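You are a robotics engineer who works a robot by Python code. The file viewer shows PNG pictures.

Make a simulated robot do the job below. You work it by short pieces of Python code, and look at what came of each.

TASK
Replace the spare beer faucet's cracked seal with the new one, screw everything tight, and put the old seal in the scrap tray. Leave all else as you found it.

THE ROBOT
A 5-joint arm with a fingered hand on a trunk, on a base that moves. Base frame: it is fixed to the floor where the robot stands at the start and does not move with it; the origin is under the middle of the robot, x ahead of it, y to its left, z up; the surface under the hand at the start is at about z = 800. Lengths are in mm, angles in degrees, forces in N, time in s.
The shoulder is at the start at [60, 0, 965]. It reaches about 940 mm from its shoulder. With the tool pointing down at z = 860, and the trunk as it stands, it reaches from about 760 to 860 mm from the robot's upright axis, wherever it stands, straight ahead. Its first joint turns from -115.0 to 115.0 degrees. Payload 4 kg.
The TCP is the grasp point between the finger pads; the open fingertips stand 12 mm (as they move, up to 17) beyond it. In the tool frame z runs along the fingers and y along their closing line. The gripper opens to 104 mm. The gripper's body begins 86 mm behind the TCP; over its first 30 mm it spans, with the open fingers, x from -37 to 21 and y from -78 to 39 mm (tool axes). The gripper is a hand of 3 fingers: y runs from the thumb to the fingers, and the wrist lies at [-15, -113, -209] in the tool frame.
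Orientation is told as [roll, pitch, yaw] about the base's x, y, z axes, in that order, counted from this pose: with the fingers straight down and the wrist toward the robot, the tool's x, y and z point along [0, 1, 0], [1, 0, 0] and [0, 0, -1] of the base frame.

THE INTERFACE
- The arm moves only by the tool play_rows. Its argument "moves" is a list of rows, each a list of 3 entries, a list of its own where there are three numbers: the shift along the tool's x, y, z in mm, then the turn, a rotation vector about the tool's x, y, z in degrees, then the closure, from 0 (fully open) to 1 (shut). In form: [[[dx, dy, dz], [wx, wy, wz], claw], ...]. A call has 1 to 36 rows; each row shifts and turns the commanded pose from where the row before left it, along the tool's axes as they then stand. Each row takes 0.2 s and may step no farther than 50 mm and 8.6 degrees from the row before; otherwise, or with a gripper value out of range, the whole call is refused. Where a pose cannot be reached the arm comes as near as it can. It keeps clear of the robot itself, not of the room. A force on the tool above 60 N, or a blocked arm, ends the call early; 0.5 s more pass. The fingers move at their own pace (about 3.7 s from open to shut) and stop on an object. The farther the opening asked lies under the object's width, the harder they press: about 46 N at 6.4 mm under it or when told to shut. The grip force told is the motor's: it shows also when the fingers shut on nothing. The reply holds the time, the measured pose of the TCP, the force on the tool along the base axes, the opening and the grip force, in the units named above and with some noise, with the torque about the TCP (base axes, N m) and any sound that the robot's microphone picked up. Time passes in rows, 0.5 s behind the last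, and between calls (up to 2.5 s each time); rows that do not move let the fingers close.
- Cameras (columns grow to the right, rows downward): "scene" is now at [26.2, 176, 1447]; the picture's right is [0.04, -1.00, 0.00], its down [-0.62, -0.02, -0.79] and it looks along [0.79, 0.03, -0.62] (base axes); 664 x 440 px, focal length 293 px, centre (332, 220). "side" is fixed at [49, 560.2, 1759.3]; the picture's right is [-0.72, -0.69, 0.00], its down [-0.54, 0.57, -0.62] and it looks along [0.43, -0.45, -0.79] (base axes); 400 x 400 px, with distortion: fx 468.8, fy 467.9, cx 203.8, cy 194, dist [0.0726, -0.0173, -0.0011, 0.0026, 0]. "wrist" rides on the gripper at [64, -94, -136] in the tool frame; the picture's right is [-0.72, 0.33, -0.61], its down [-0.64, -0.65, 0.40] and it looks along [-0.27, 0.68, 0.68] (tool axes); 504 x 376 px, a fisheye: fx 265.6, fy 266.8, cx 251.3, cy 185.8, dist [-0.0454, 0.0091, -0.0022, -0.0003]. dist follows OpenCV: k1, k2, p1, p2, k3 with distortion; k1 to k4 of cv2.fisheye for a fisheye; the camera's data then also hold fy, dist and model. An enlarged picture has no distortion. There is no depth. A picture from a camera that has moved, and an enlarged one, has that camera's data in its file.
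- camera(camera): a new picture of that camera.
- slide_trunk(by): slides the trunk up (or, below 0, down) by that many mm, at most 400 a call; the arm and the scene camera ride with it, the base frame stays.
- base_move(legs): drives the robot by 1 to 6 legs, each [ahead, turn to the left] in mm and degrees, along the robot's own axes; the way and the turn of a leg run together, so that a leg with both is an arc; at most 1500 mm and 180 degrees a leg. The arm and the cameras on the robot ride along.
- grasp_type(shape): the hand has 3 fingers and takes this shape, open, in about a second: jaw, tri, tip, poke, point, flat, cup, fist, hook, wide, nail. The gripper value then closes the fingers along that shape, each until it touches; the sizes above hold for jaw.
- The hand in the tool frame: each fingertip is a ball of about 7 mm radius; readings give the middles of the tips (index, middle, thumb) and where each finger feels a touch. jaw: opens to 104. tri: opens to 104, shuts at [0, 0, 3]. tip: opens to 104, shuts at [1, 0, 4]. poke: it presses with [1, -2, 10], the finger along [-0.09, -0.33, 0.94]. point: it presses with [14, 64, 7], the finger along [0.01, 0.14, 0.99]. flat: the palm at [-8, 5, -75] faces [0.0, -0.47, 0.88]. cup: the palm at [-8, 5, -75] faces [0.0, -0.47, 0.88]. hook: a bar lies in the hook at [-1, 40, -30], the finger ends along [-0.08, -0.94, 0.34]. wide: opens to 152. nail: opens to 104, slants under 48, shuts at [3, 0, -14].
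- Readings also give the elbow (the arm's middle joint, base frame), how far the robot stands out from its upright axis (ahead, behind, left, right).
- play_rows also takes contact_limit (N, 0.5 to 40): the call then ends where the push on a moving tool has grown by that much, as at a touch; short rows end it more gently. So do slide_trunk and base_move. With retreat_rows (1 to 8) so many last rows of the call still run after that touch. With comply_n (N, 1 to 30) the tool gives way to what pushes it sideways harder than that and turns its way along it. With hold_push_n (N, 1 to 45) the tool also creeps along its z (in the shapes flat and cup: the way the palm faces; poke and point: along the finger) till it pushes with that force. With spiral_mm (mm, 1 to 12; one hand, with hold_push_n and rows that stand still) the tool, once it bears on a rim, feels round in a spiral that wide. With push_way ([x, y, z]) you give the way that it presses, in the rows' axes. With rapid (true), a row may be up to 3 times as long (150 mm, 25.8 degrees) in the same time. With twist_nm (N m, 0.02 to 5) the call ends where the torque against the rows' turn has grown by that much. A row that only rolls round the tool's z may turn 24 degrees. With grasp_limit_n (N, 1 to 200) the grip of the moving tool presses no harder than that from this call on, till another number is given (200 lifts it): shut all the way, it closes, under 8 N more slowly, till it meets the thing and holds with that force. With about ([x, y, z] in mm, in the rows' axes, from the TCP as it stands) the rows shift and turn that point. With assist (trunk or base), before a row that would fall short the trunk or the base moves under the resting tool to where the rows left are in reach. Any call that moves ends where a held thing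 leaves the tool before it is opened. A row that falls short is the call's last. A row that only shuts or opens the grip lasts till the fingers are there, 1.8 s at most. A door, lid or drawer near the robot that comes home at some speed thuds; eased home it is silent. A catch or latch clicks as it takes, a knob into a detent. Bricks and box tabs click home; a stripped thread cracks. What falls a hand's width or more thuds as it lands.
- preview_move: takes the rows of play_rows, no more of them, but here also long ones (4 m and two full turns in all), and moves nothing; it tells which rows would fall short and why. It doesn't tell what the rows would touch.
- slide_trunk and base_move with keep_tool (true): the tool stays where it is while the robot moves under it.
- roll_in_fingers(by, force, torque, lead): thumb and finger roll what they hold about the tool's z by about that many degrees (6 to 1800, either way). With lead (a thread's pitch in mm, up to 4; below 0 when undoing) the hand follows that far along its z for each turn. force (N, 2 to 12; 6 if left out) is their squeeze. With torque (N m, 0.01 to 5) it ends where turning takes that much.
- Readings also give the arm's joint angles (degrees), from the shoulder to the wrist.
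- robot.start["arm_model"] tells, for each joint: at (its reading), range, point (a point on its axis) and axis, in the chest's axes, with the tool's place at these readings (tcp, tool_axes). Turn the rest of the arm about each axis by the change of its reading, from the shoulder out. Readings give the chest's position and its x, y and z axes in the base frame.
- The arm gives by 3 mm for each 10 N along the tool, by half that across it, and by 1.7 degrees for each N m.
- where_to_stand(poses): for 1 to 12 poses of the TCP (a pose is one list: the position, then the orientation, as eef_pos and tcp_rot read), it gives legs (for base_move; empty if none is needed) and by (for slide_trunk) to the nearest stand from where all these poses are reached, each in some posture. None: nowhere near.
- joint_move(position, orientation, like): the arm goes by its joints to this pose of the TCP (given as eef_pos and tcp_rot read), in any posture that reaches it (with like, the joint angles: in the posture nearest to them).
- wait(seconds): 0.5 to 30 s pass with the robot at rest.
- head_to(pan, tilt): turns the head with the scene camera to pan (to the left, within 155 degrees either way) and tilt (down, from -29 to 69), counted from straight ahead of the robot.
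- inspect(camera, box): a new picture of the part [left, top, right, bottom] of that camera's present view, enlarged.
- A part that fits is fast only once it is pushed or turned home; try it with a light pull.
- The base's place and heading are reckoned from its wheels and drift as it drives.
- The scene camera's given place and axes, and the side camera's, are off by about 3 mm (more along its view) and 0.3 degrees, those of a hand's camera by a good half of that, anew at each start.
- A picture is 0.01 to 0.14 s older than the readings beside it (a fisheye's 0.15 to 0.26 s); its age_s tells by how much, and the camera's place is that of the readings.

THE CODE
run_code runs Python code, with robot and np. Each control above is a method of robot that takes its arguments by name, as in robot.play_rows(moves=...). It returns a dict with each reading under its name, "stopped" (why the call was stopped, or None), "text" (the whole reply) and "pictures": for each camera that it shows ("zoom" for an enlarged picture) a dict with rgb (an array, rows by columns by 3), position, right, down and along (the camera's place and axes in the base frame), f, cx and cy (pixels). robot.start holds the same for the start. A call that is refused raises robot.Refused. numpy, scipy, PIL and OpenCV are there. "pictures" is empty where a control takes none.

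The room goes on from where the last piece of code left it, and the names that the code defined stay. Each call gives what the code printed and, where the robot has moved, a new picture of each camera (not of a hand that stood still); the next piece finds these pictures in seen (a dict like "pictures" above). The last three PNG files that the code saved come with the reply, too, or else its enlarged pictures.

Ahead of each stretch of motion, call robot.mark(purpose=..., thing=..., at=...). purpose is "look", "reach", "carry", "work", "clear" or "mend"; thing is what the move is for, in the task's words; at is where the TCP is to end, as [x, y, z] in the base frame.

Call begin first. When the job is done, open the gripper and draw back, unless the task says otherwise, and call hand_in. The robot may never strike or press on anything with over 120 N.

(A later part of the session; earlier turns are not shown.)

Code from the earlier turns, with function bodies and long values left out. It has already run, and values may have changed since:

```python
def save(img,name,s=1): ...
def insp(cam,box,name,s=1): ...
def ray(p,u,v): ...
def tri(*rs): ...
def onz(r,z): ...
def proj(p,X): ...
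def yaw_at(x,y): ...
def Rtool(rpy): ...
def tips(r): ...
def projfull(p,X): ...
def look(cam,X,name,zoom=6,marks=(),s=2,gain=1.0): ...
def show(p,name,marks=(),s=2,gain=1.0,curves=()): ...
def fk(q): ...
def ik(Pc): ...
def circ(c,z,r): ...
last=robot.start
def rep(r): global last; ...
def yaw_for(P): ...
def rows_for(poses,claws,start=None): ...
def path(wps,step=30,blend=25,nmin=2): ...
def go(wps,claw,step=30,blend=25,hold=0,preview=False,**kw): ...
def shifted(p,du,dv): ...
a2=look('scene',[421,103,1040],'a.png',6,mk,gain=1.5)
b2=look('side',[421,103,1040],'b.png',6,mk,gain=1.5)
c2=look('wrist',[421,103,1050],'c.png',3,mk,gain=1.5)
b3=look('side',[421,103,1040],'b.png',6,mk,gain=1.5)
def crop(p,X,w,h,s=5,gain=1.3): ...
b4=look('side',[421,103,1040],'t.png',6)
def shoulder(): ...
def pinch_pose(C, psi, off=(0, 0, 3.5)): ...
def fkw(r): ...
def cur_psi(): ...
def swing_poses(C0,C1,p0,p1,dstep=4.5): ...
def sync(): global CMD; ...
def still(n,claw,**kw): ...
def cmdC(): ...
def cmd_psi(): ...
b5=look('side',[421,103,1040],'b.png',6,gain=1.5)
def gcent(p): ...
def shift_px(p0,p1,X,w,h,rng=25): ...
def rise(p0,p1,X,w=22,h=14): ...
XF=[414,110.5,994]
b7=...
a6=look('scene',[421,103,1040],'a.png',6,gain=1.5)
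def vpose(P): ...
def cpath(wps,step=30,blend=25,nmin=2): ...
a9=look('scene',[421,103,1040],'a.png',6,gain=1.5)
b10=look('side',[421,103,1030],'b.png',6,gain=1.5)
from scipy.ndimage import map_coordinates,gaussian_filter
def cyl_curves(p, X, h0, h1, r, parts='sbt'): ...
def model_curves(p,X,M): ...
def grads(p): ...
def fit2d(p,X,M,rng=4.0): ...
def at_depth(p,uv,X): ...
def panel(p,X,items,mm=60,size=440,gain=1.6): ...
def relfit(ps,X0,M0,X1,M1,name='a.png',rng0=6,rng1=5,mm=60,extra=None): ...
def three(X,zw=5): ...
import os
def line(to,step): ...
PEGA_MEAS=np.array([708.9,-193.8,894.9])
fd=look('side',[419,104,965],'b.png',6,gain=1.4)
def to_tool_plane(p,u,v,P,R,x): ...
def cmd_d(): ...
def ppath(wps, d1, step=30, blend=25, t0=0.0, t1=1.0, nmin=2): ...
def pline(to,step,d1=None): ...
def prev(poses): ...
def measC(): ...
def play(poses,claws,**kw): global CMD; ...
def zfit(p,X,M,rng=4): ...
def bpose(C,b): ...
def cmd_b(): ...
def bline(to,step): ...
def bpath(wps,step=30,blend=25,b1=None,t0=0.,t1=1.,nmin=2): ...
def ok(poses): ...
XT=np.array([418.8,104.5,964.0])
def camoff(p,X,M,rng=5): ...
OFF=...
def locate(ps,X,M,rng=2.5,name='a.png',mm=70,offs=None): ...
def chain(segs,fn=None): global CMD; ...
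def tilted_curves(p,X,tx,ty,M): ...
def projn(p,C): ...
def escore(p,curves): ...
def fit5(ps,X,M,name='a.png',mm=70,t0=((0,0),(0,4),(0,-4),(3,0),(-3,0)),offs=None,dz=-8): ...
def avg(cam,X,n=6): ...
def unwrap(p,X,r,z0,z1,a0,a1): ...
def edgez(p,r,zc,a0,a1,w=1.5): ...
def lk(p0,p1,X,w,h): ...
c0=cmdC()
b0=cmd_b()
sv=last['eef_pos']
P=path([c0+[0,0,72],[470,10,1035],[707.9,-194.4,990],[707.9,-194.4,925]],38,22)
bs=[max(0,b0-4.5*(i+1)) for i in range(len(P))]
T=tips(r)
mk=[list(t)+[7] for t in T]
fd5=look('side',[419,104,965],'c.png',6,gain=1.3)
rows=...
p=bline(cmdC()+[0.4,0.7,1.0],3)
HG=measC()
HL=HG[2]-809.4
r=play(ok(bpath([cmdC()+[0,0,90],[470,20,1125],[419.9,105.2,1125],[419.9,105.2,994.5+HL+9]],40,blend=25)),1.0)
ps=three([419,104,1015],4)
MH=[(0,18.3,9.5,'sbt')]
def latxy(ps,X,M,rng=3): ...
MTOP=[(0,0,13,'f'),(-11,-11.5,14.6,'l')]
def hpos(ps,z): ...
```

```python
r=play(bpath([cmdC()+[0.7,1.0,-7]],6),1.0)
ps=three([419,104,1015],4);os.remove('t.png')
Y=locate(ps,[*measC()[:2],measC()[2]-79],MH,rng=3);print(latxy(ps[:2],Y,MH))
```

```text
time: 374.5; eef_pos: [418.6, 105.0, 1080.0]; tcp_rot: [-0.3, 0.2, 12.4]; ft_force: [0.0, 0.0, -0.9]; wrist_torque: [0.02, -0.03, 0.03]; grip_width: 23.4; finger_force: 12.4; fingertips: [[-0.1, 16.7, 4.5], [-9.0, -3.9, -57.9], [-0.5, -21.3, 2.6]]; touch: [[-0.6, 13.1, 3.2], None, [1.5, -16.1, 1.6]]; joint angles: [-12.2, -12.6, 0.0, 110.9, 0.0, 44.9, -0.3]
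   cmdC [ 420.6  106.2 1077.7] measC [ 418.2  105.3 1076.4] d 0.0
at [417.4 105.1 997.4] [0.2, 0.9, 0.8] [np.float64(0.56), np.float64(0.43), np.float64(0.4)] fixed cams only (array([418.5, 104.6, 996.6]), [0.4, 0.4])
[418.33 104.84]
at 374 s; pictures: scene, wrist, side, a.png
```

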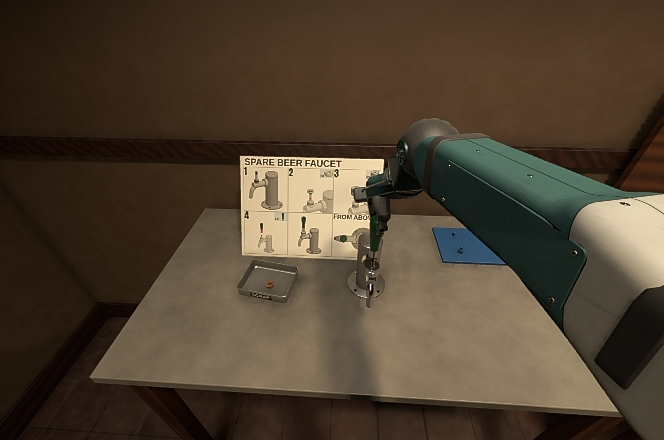

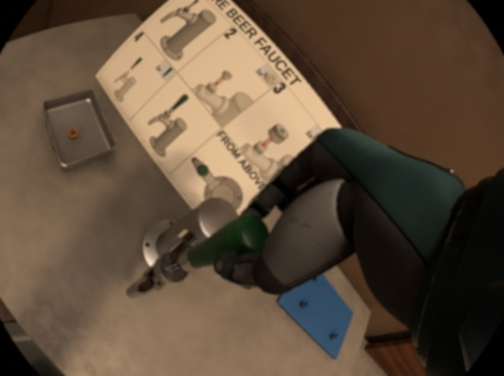

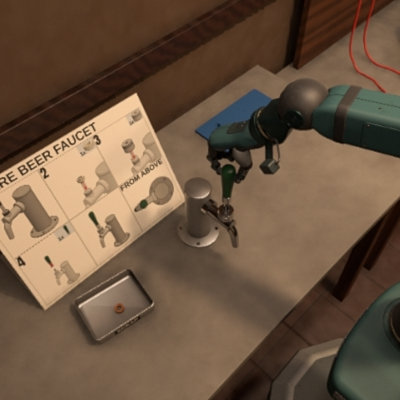

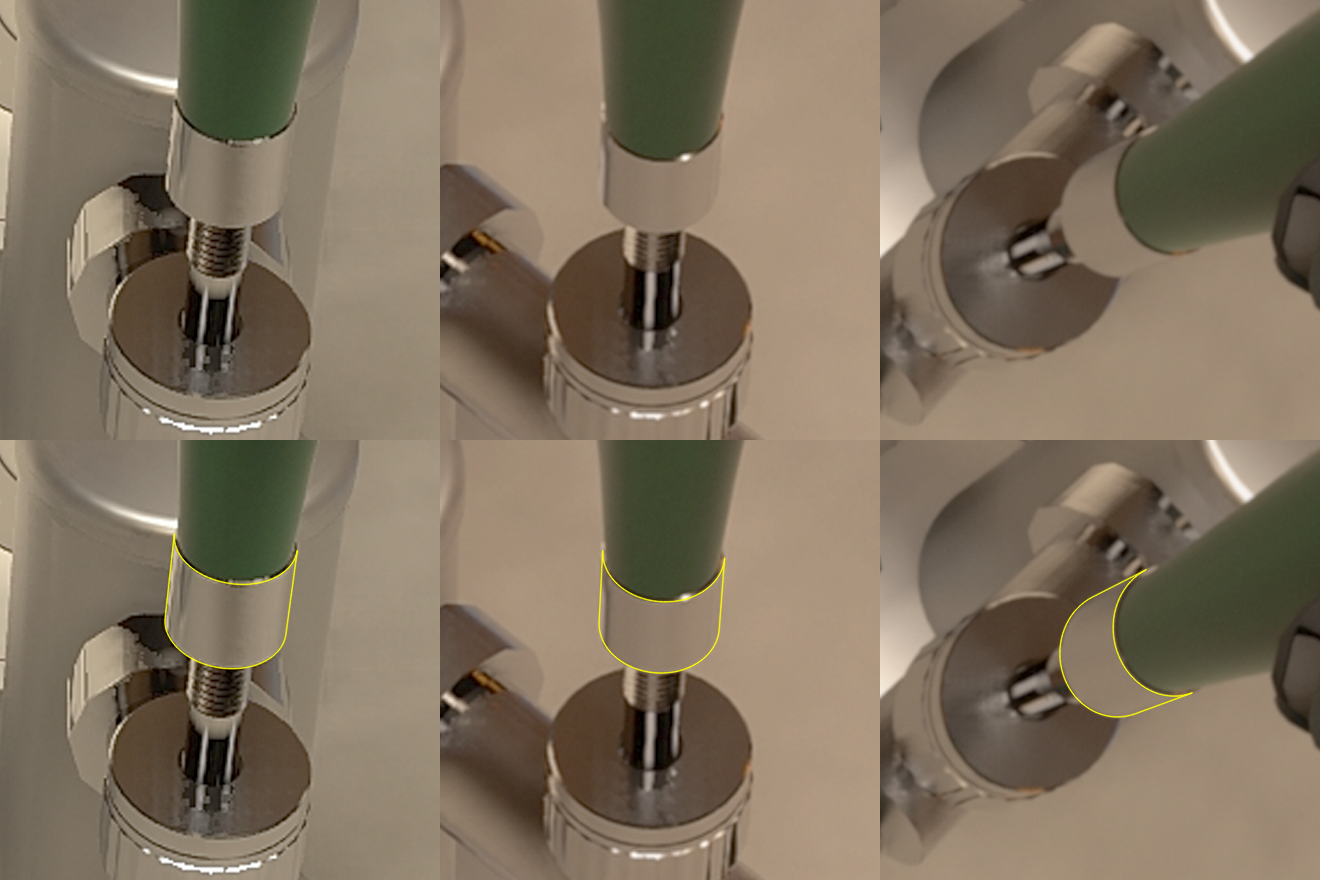

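```python
r=play(ok(bline([420.6,106.1,1061.5],1.6)),1.0,contact_limit=3.5)
ps=three([419,104,1015],4);os.remove('t.png')
Y=locate(ps,[*measC()[:2],measC()[2]-79.5],MH,rng=3);print(latxy(ps[:2],Y,MH))
b=look('side',[421,103,1040],'b.png',6,gain=1.5);print(rise(b2,b,XF),rise(b2,b,[423,100,1077],30,12))
a=look('scene',[421,103,1040],'c.png',6,gain=1.5)
```

```text
stopped: stopped in row 10: the force on the tool changed by as much as was asked; the commanded pose now lies on the row's line, as far along as the tool got; time: 377.0; eef_pos: [420.1, 106.5, 1070.1]; tcp_rot: [-0.3, 0.1, 12.4]; ft_force: [-0.1, 0.0, 0.8]; wrist_torque: [0.02, 0.03, -0.01]; grip_width: 23.8; finger_force: 12.2; fingertips: [[-0.1, 16.7, 4.5], [-9.0, -3.9, -57.9], [-0.5, -21.3, 2.6]]; touch: [[0.5, 12.8, 3.6], None, [0.0, -15.7, 2.2]]; joint angles: [-12.2, -12.3, 0.0, 112.5, 0.0, 43.0, -0.3]; stopped in row 10: the force on the tool changed by as much as was asked; the commanded pose now lies on the row's line, as far along as the tool got
   cmdC [ 420.6  106.1 1066.7] measC [ 419.4  106.2 1065.7] d 0.0
at [417.5 105.9 987. ] [0.8, 0.7, 1.3] [np.float64(0.6), np.float64(0.49), np.float64(0.44)] fixed cams only (array([418.6, 104.8, 985.8]), [0.2, 0.2])
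[418.59 104.86]
(6.43, array([0.1, 0. ]), 0.99) (6.47, array([-0.1, -0. ]), 0.99)
at 377 s; pictures: scene, wrist, side, a.png, b.png, c.png
```

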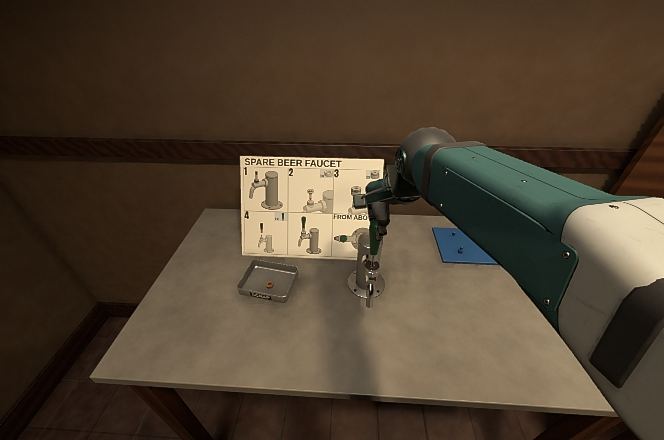

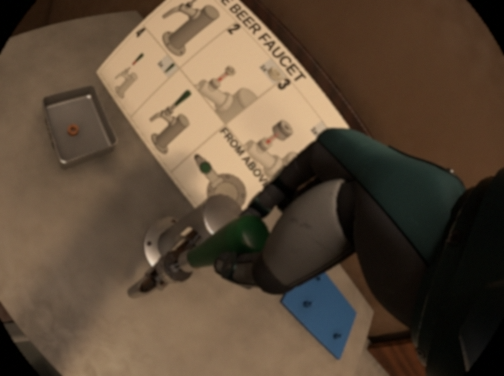

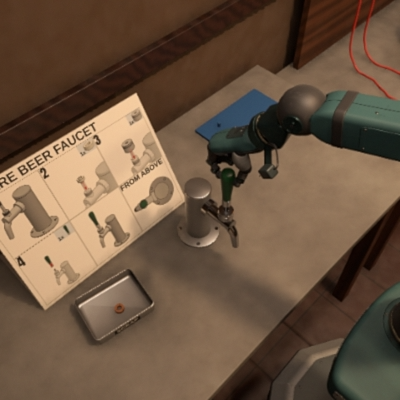

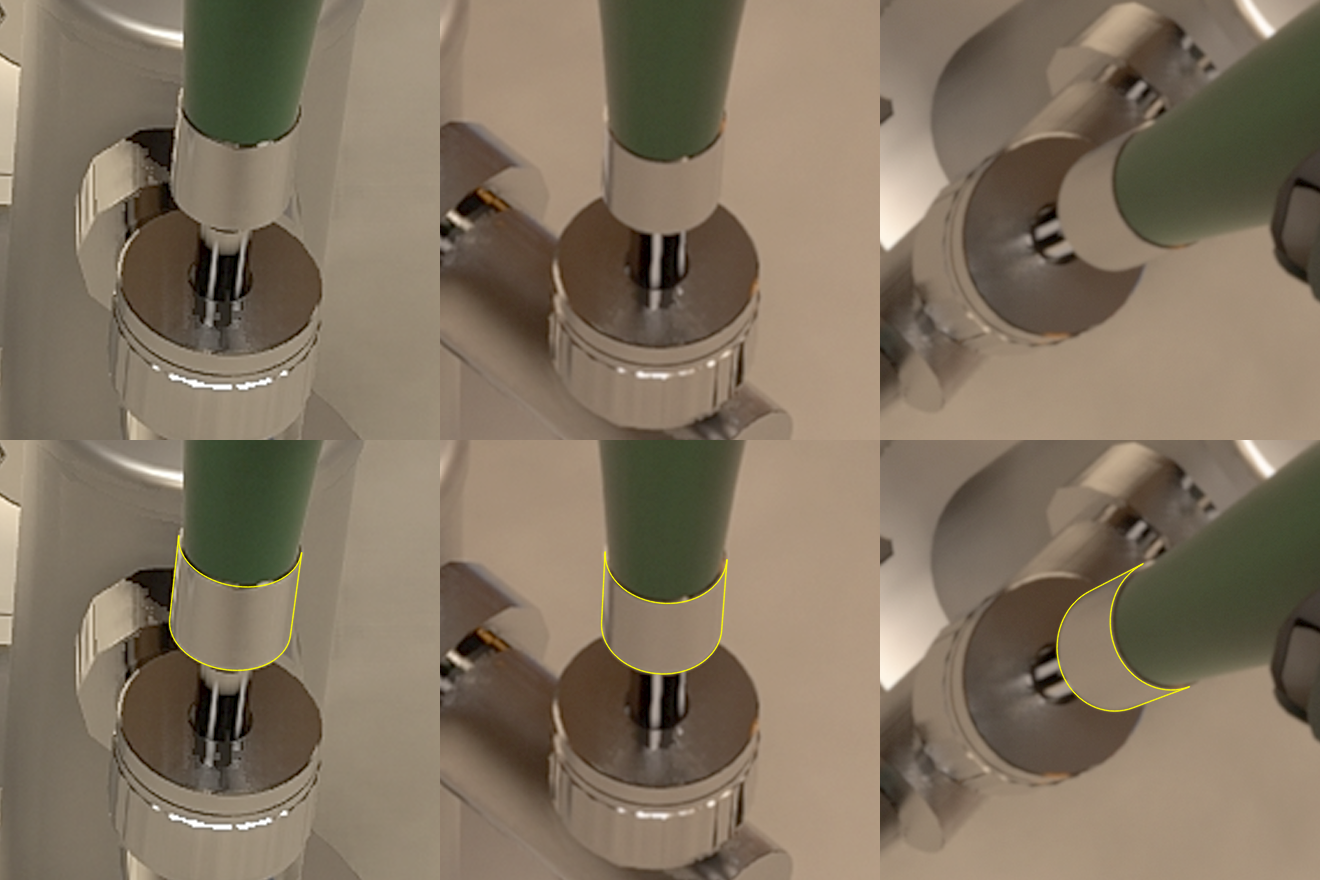

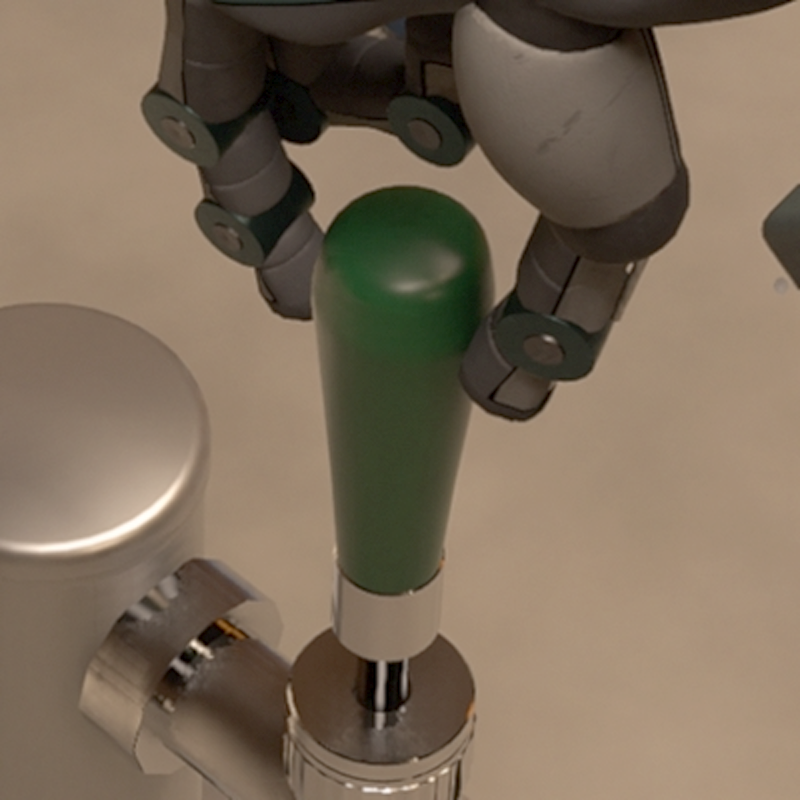

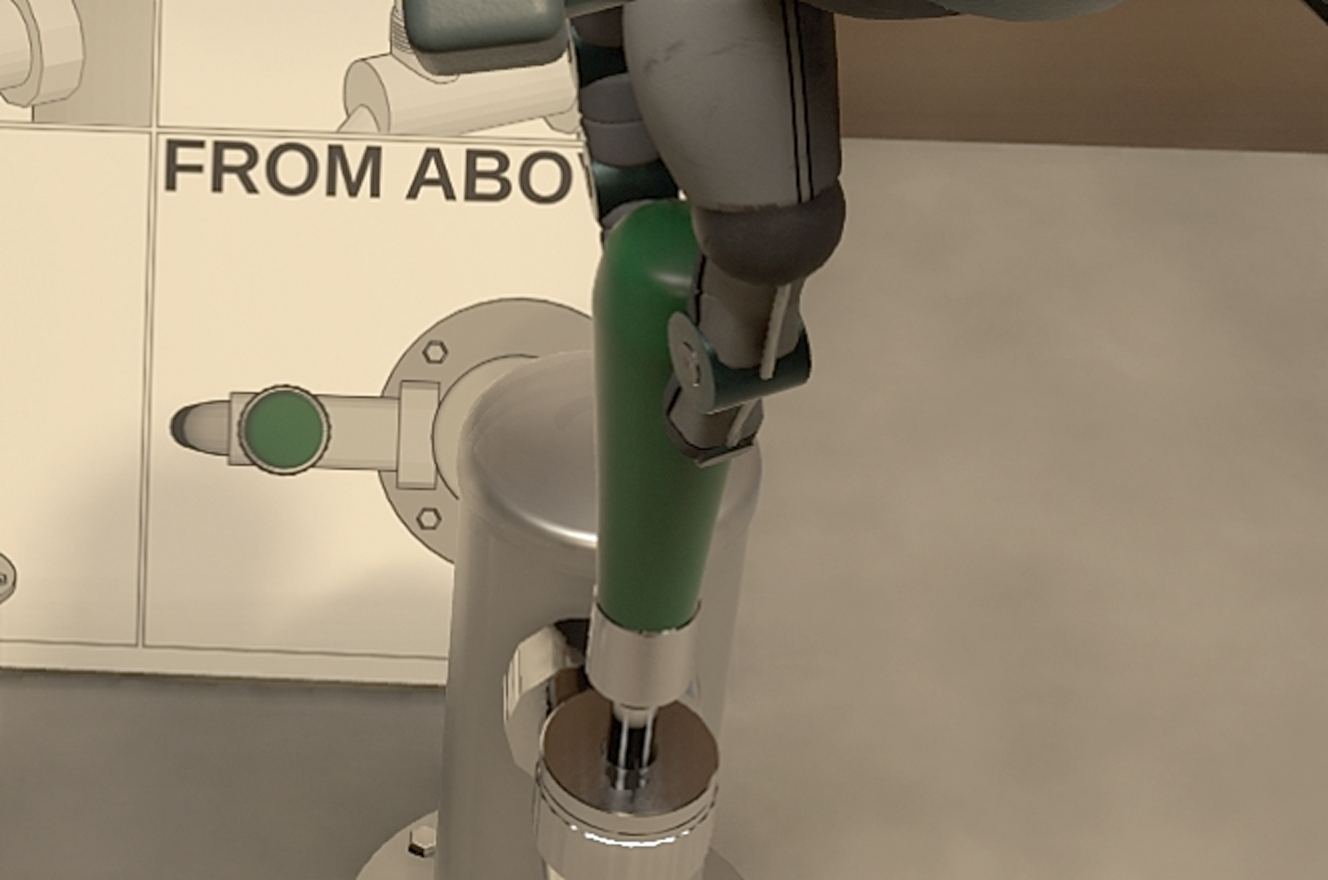

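```python
robot.mark(purpose='work',thing='faucet handle (screw on)',at=[419,104,1064])
r=rep(robot.roll_in_fingers(by=420,force=6));print(measC())
b=look('side',[421,103,1040],'b.png',6,gain=1.5);z=rise(b2,b,XF);print(z,rise(b2,b,[423,100,1077],30,12))
if not r['stopped'] and z[0]<5:
    r=play(bline([419.9,105.2,1062],6),0.68)
    r=rep(robot.roll_in_fingers(by=420,force=6));print(measC())
    b=look('side',[421,103,1040],'b.png',6,gain=1.5);z=rise(b2,b,XF);print(z,rise(b2,b,[423,100,1077],30,12))
a=look('scene',[421,103,1040],'c.png',6,gain=1.5)
```

```text
time: 399.4; eef_pos: [420.3, 106.9, 1070.0]; tcp_rot: [-0.3, 0.1, 12.4]; ft_force: [0.2, 0.6, 0.4]; wrist_torque: [0.0, -0.02, -0.01]; grip_width: 32.9; finger_force: 0.0; fingertips: [[6.0, 20.2, 4.1], [-9.2, -2.4, -52.0], [-6.5, -22.6, 3.3]]; joint angles: [-12.2, -12.3, 0.0, 112.5, 0.0, 42.9, -0.3]; fingers rolled: 418.0; strokes: 11
[ 419.7  106.4 1065.7]
(3.91, array([0.1, 0. ]), 0.98) (4.04, array([-0.1, -0. ]), 0.99)
time: 400.0; eef_pos: [418.3, 104.0, 1063.9]; tcp_rot: [-0.3, 0.1, 12.4]; ft_force: [-0.5, -0.4, 0.3]; wrist_torque: [-0.01, 0.01, -0.02]; grip_width: 34.5; finger_force: 0.1; fingertips: [[0.5, 24.0, 4.4], [-8.4, -4.0, -48.0], [0.6, -23.8, 2.0]]; joint angles: [-12.1, -12.4, 0.0, 113.5, 0.0, 42.1, -0.4]
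   cmdC [ 419.9  105.2 1062. ] measC [ 418.1  104.4 1059.7] d -0.0
time: 426.5; eef_pos: [418.4, 104.0, 1063.9]; tcp_rot: [-0.3, 0.1, 12.4]; ft_force: [0.6, 0.0, -0.1]; mean force: [0.21, -0.14, 0.2]; wrist_torque: [-0.03, -0.02, 0.0]; grip_width: 32.2; finger_force: 0.1; fingertips: [[7.1, 21.0, 3.7], [-8.1, -4.5, -49.9], [-8.1, -23.3, 2.1]]; joint angles: [-12.1, -12.4, 0.0, 113.5, 0.0, 42.1, -0.4]; fingers rolled: 419.0; strokes: 12
[ 418.2  104.4 1059.7]
(1.34, array([-0.1, -0. ]), 0.99) (1.39, array([-0.1, -0. ]), 0.99)
at 427 s; pictures: scene, wrist, side, b.png, c.png
```

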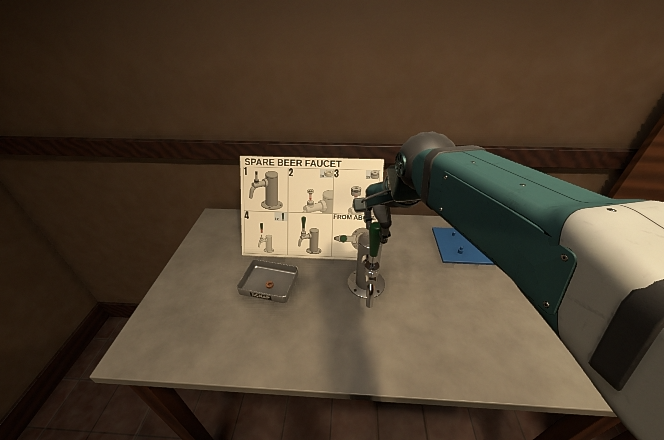

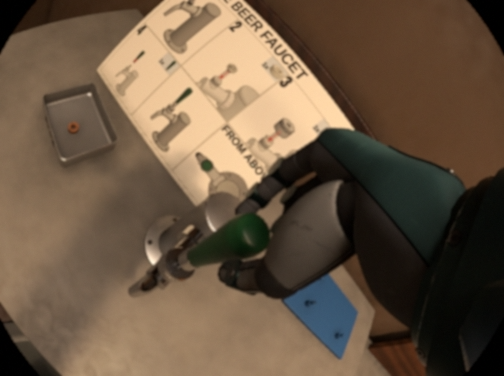

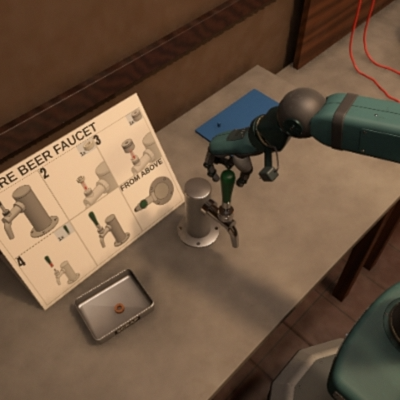

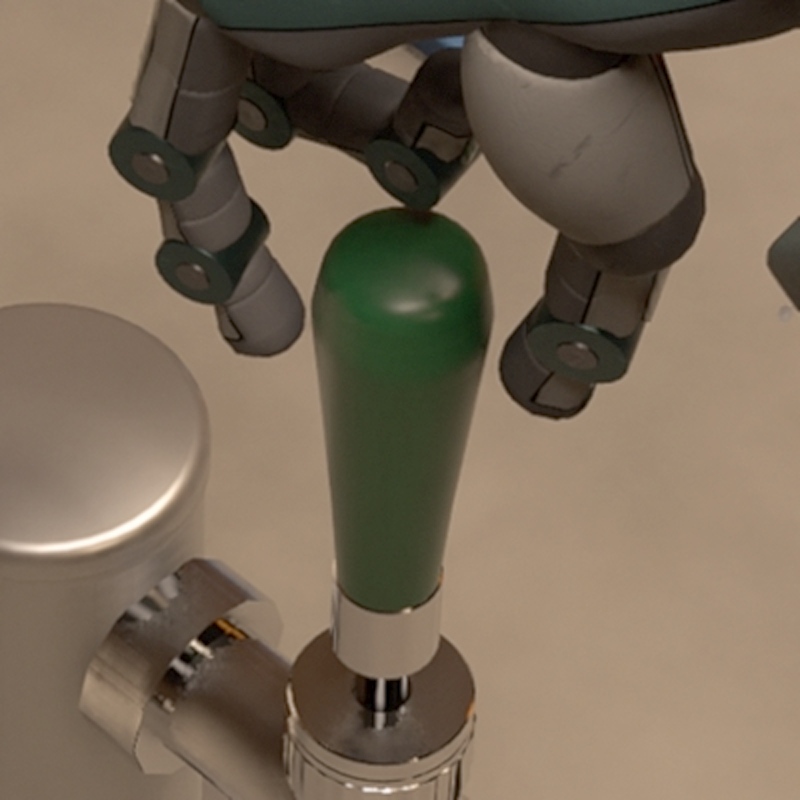

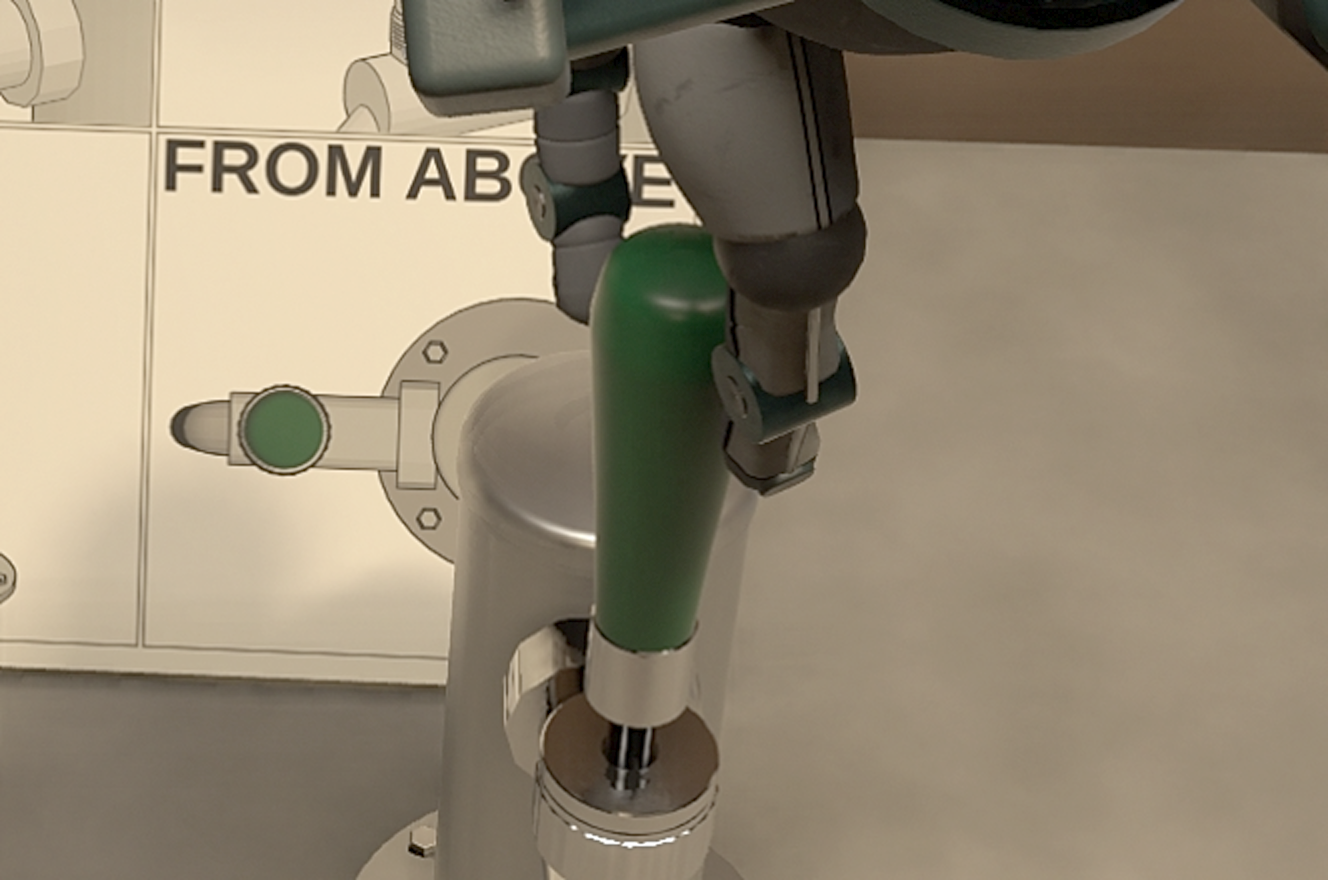

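```python
r=rep(robot.roll_in_fingers(by=400,force=12));print(measC())
bh1=avg('side',[421,103,1040],3);print(rise(b2,bh1,XF),rise(b2,bh1,[423,100,1077],30,12),lk(b4,bh1,XF,22,12),lk(b4,b2,XF,22,12),lk(b4,b3,XF,22,12),lk(b4,b5,XF,22,12))
show(bh1,'b.png',gain=1.4)
```

```text
stopped: it turns too hard, or the strokes slip, at about 0.40 N m; time: 443.2; eef_pos: [418.4, 104.1, 1063.9]; tcp_rot: [-0.3, 0.1, 12.4]; ft_force: [-0.8, 0.0, -0.8]; mean force: [0.26, -0.26, 0.03]; wrist_torque: [-0.01, -0.01, 0.0]; grip_width: 34.9; finger_force: 0.2; fingertips: [[-0.1, 21.2, 3.9], [-9.3, -3.7, -48.8], [0.3, -24.9, 2.2]]; joint angles: [-12.1, -12.4, 0.0, 113.5, 0.0, 42.0, -0.4]; fingers rolled: 241.0; strokes: 7
[ 418.3  104.5 1059.8]
(-0.07, array([-0.1, -0. ]), 0.99) (0.03, array([-0., -0.]), 0.99) [0.04 0.16] [0.02 0.03] [0.11 0.1 ] [ 0.22 -0.21]
at 443 s; pictures: scene, wrist, side, b.png
```

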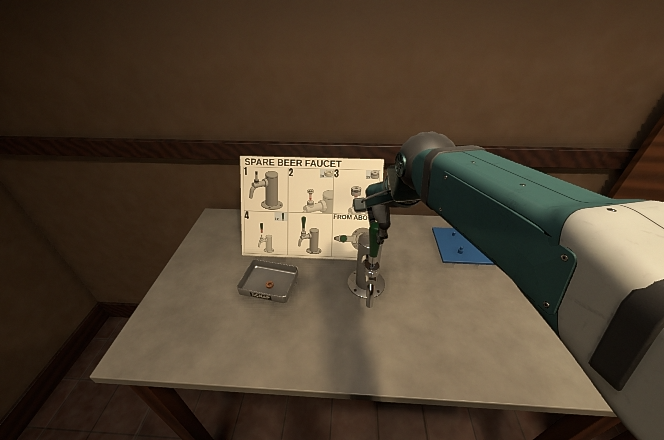

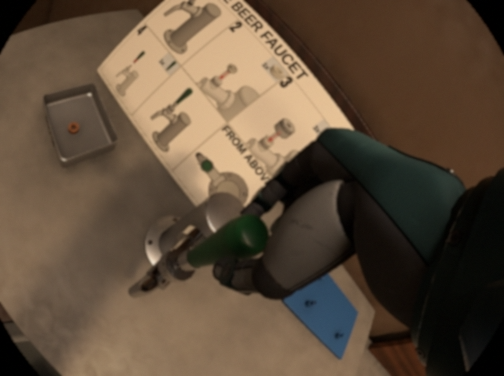

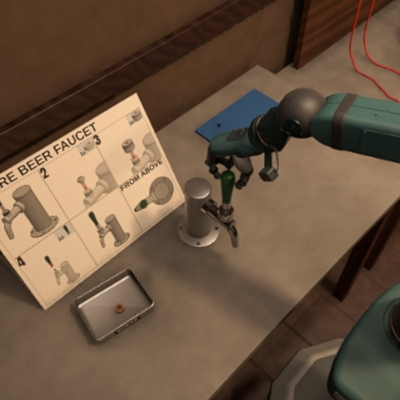

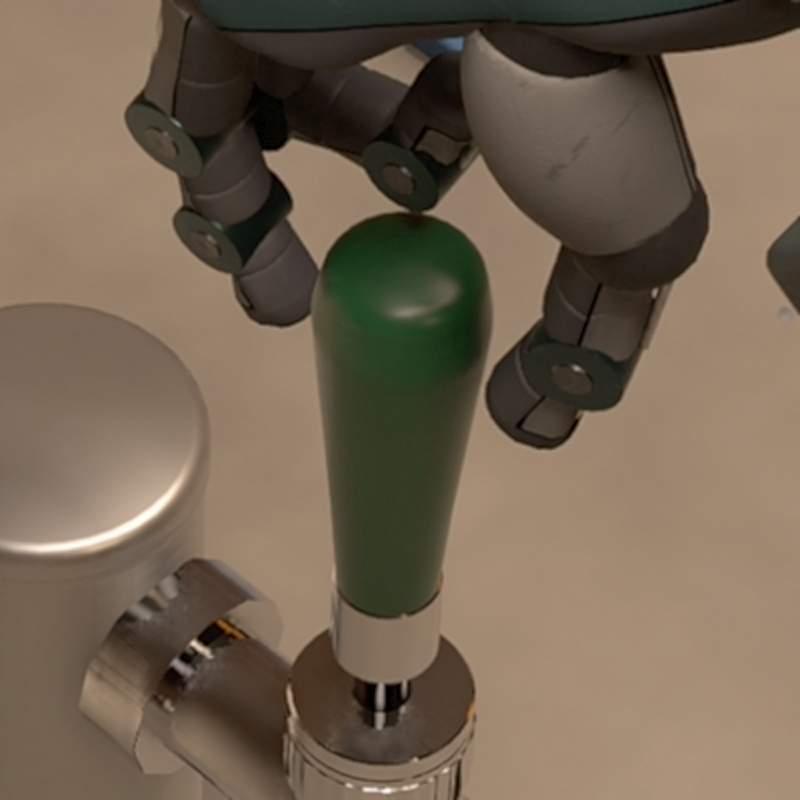

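```python
r=still(2,1.0,grasp_limit_n=30)
C=cmdC()
r=play(ok(swing_poses(C,C,cmd_psi(),-8,2)),1.0,twist_nm=0.4)
bh2=avg('side',[421,103,1040],3);print(rise(b2,bh2,XF),lk(b4,bh2,XF,22,12));print([l for l in r['text'].split('\n') if 'sound' in l or 'heard' in l])
show(bh2,'b.png',gain=1.4)
```

```text
time: 444.7; eef_pos: [418.2, 103.9, 1063.4]; tcp_rot: [-0.3, 0.1, 12.4]; ft_force: [-0.8, -1.1, 0.4]; mean force: [-0.49, -0.53, -0.22]; wrist_torque: [-0.01, 0.03, 0.0]; grip_width: 20.2; finger_force: 30.0; fingertips: [[0.3, 17.1, 4.5], [-8.0, -2.7, -54.5], [0.2, -18.8, 2.5]]; touch: [[-0.1, 13.8, 3.1], None, [0.5, -13.8, 2.0]]; joint angles: [-12.1, -12.4, 0.0, 113.5, 0.0, 42.0, -0.4]
   cmdC [ 419.9  105.2 1062. ] measC [ 418.2  104.3 1059.5] d -0.0
time: 448.5; eef_pos: [418.0, 103.4, 1063.5]; tcp_rot: [14.1, 0.1, -7.5]; ft_force: [-1.1, -3.1, -2.6]; wrist_torque: [-0.07, 0.01, 0.35]; grip_width: 19.8; finger_force: 30.1; fingertips: [[1.0, 17.6, 4.1], [-7.6, -2.5, -59.3], [-5.4, -18.1, 1.8]]; touch: [[0.9, 13.7, 4.7], None, [-2.8, -14.4, 1.0]]; joint angles: [-10.4, -15.0, 0.0, 117.2, 0.0, 38.7, 22.5]
   cmdC [ 419.9  105.2 1062. ] measC [ 418.1  104.7 1060.1] d -20.1
(-0.06, array([-0.1, -0. ]), 0.99) [0.01 0.16]
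[]
at 448 s; pictures: scene, wrist, side, b.png
```

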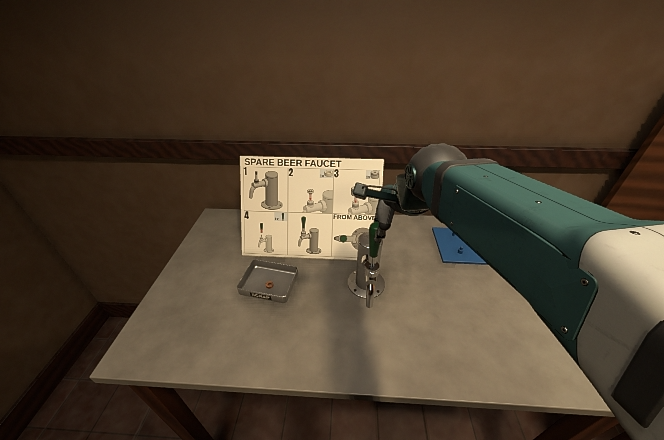

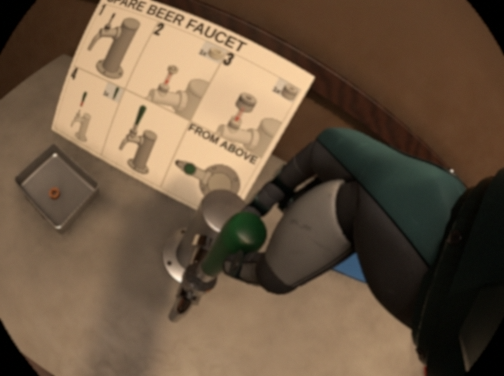

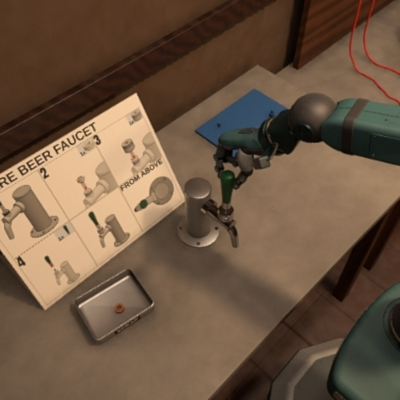

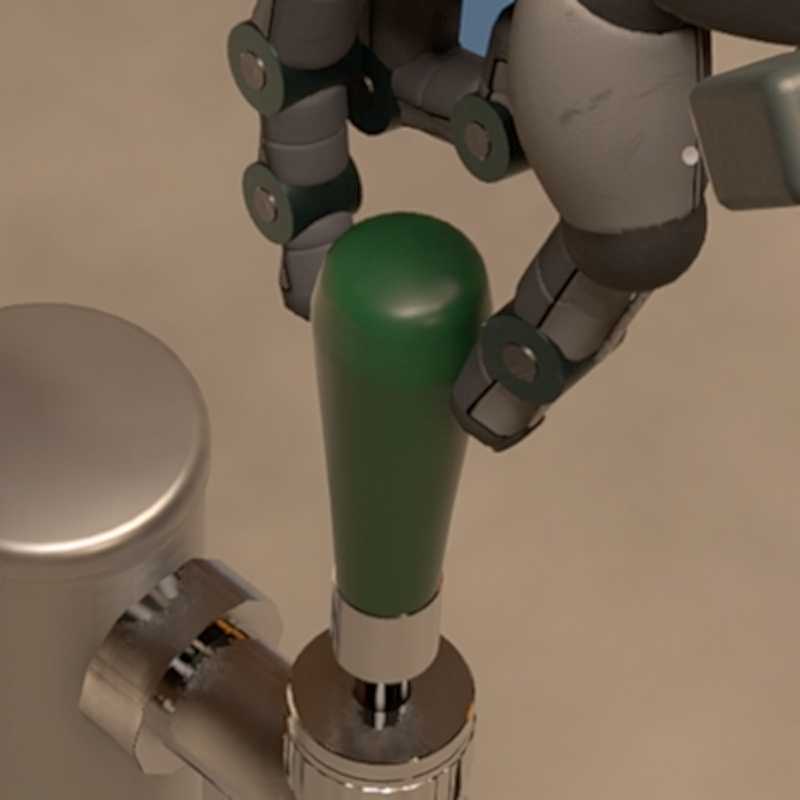

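```python
robot.mark(purpose='clear',thing='faucet handle',at=[490,10,1165])
r=still(1,0.5)
r=play(ok(bpath([cmdC()+[0,0,75],[490,10,1162]],30,blend=25,b1=0,t1=0.6)),0.0)
a=look('scene',[421,103,1010],'a.png',5.5,gain=1.4)
bf=avg('side',[421,103,1040],3);print(rise(b2,bf,XF))
fd6=look('side',[419,104,965],'t.png',6);print(edgez(fd6,16.1,0,95,125),edgez(fd6,16.6,-22,95,120));os.remove('t.png')
t=look('side',[490,372,810],'b.png',3.5,gain=1.3)
now=robot.camera(camera='side')['pictures']['side']['rgb']
save(np.hstack([robot.start['pictures']['side']['rgb'],now]),'c.png',1.6)
```

```text
time: 450.5; eef_pos: [419.1, 103.6, 1064.7]; tcp_rot: [14.2, 0.1, -8.0]; ft_force: [0.3, 0.0, 0.1]; mean force: [-0.23, -0.42, -1.13]; wrist_torque: [0.02, -0.01, -0.01]; grip_width: 52.8; finger_force: 0.1; fingertips: [[0.0, 32.6, 3.2], [-9.2, -3.9, -46.2], [0.2, -35.0, 2.6]]; joint angles: [-10.2, -15.1, 0.0, 117.3, 0.0, 38.7, 22.8]
   cmdC [ 419.9  105.2 1062. ] measC [ 418.4  104.3 1060.8] d -20.0
time: 452.9; eef_pos: [490.8, 11.2, 1165.6]; tcp_rot: [-0.2, 0.1, -0.1]; ft_force: [-0.5, -0.4, 0.3]; wrist_torque: [0.02, -0.03, -0.05]; grip_width: 98.9; finger_force: 0.0; fingertips: [[0.4, 58.1, 2.1], [-9.2, -3.9, -46.2], [-0.4, -58.5, 1.5]]; joint angles: [0.5, -1.6, 0.0, 86.3, 0.0, 58.4, -0.3]
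   cmdC [ 490.   10. 1162.] measC [ 490.3   10.8 1161.9] d -0.0
(-0.06, array([-0.1, -0. ]), 0.99)
-0.295 -22.377
at 453 s; pictures: scene, wrist, side, a.png, b.png, c.png
```

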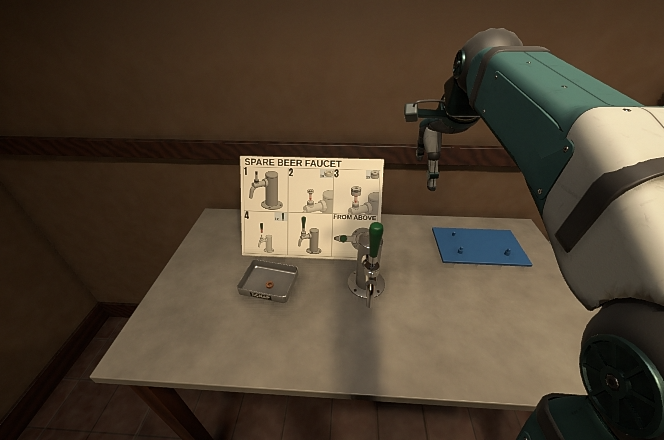

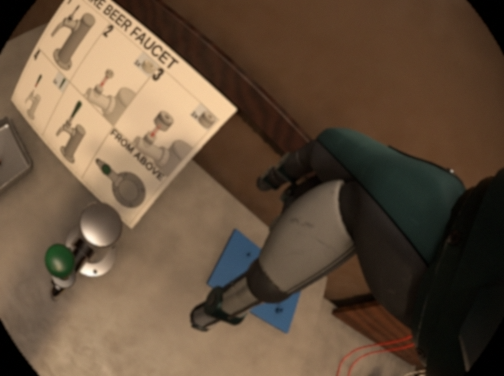

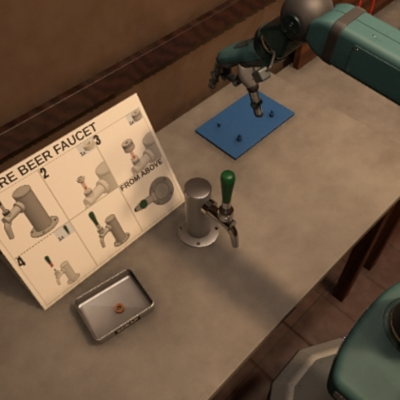

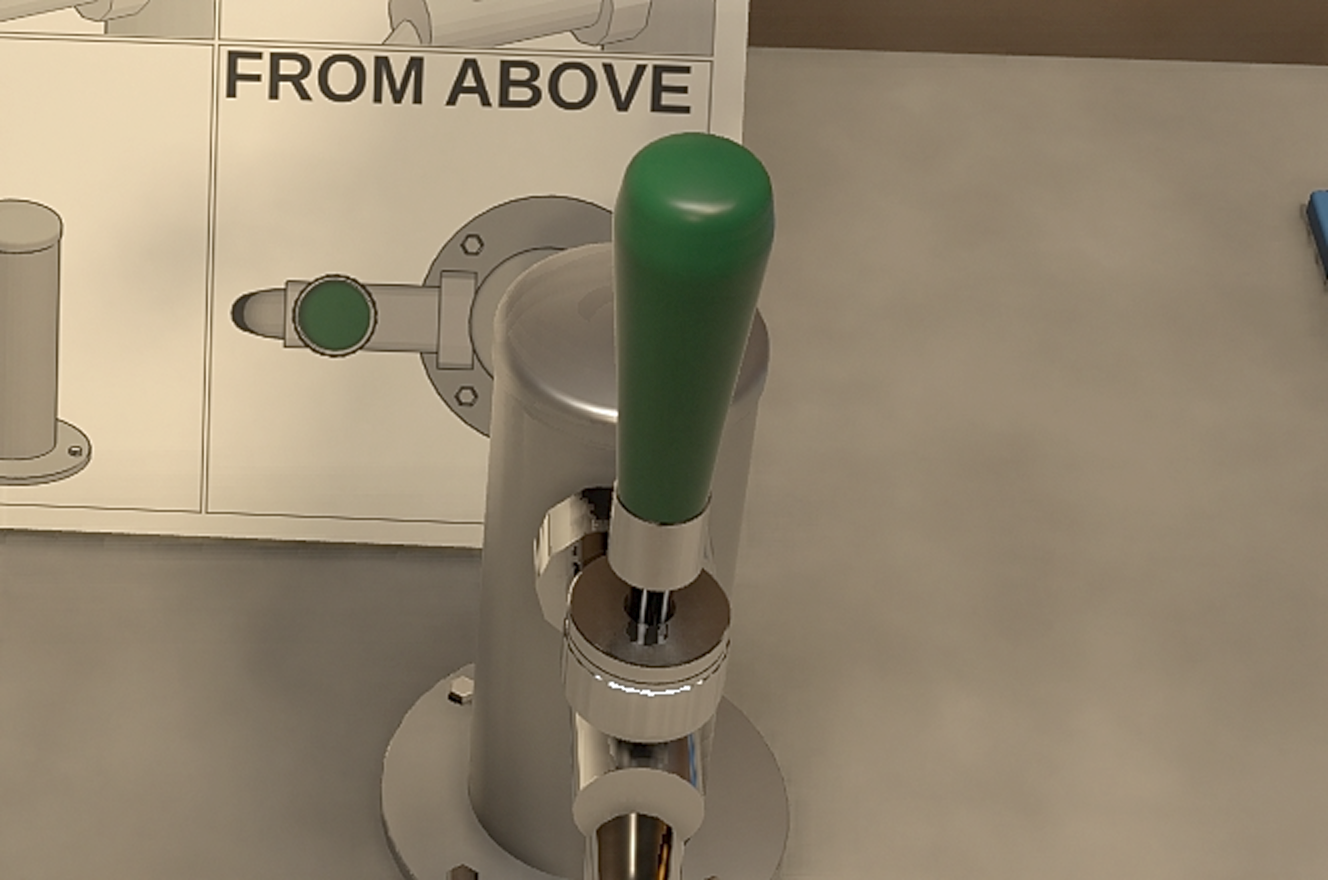

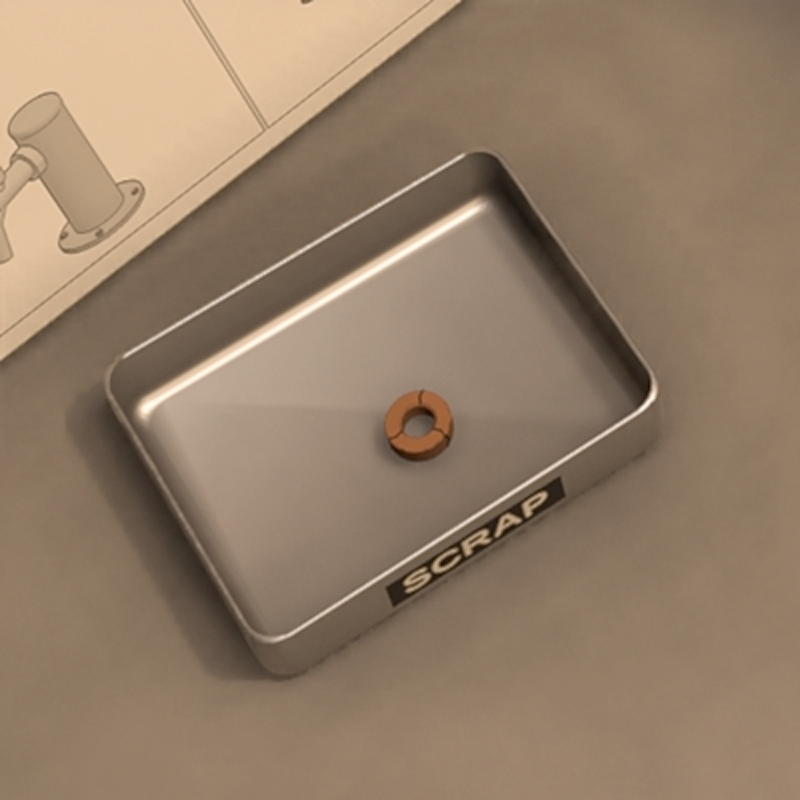

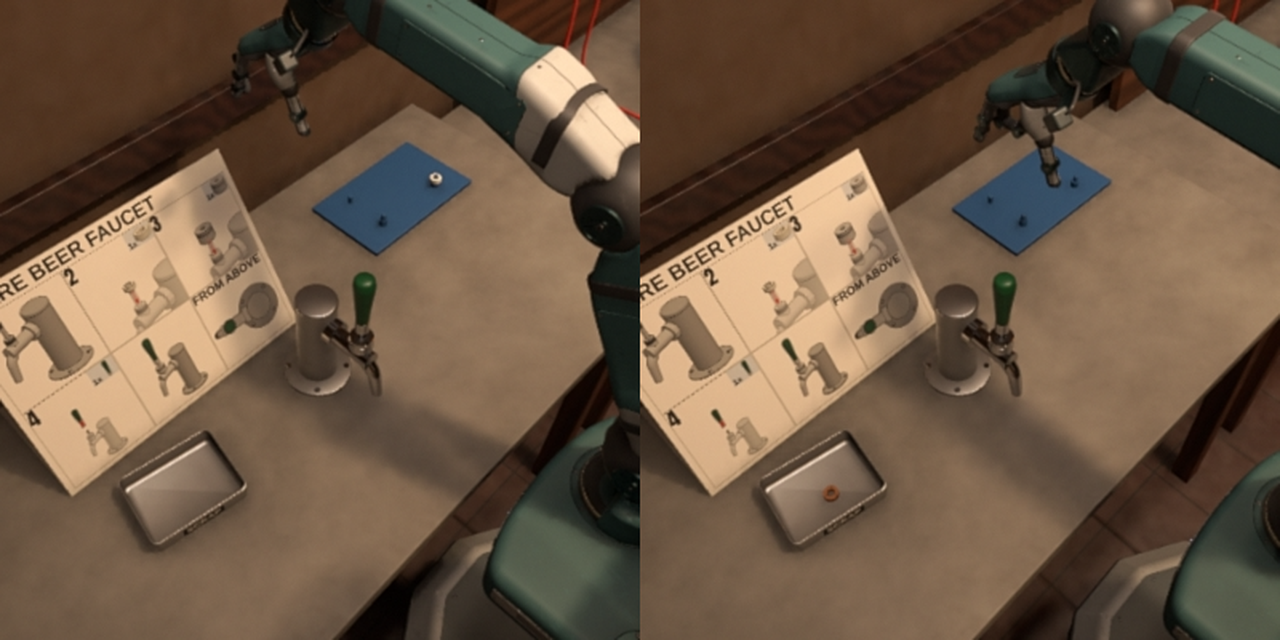

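Request:
hand_in()

```text
Handed in.
```

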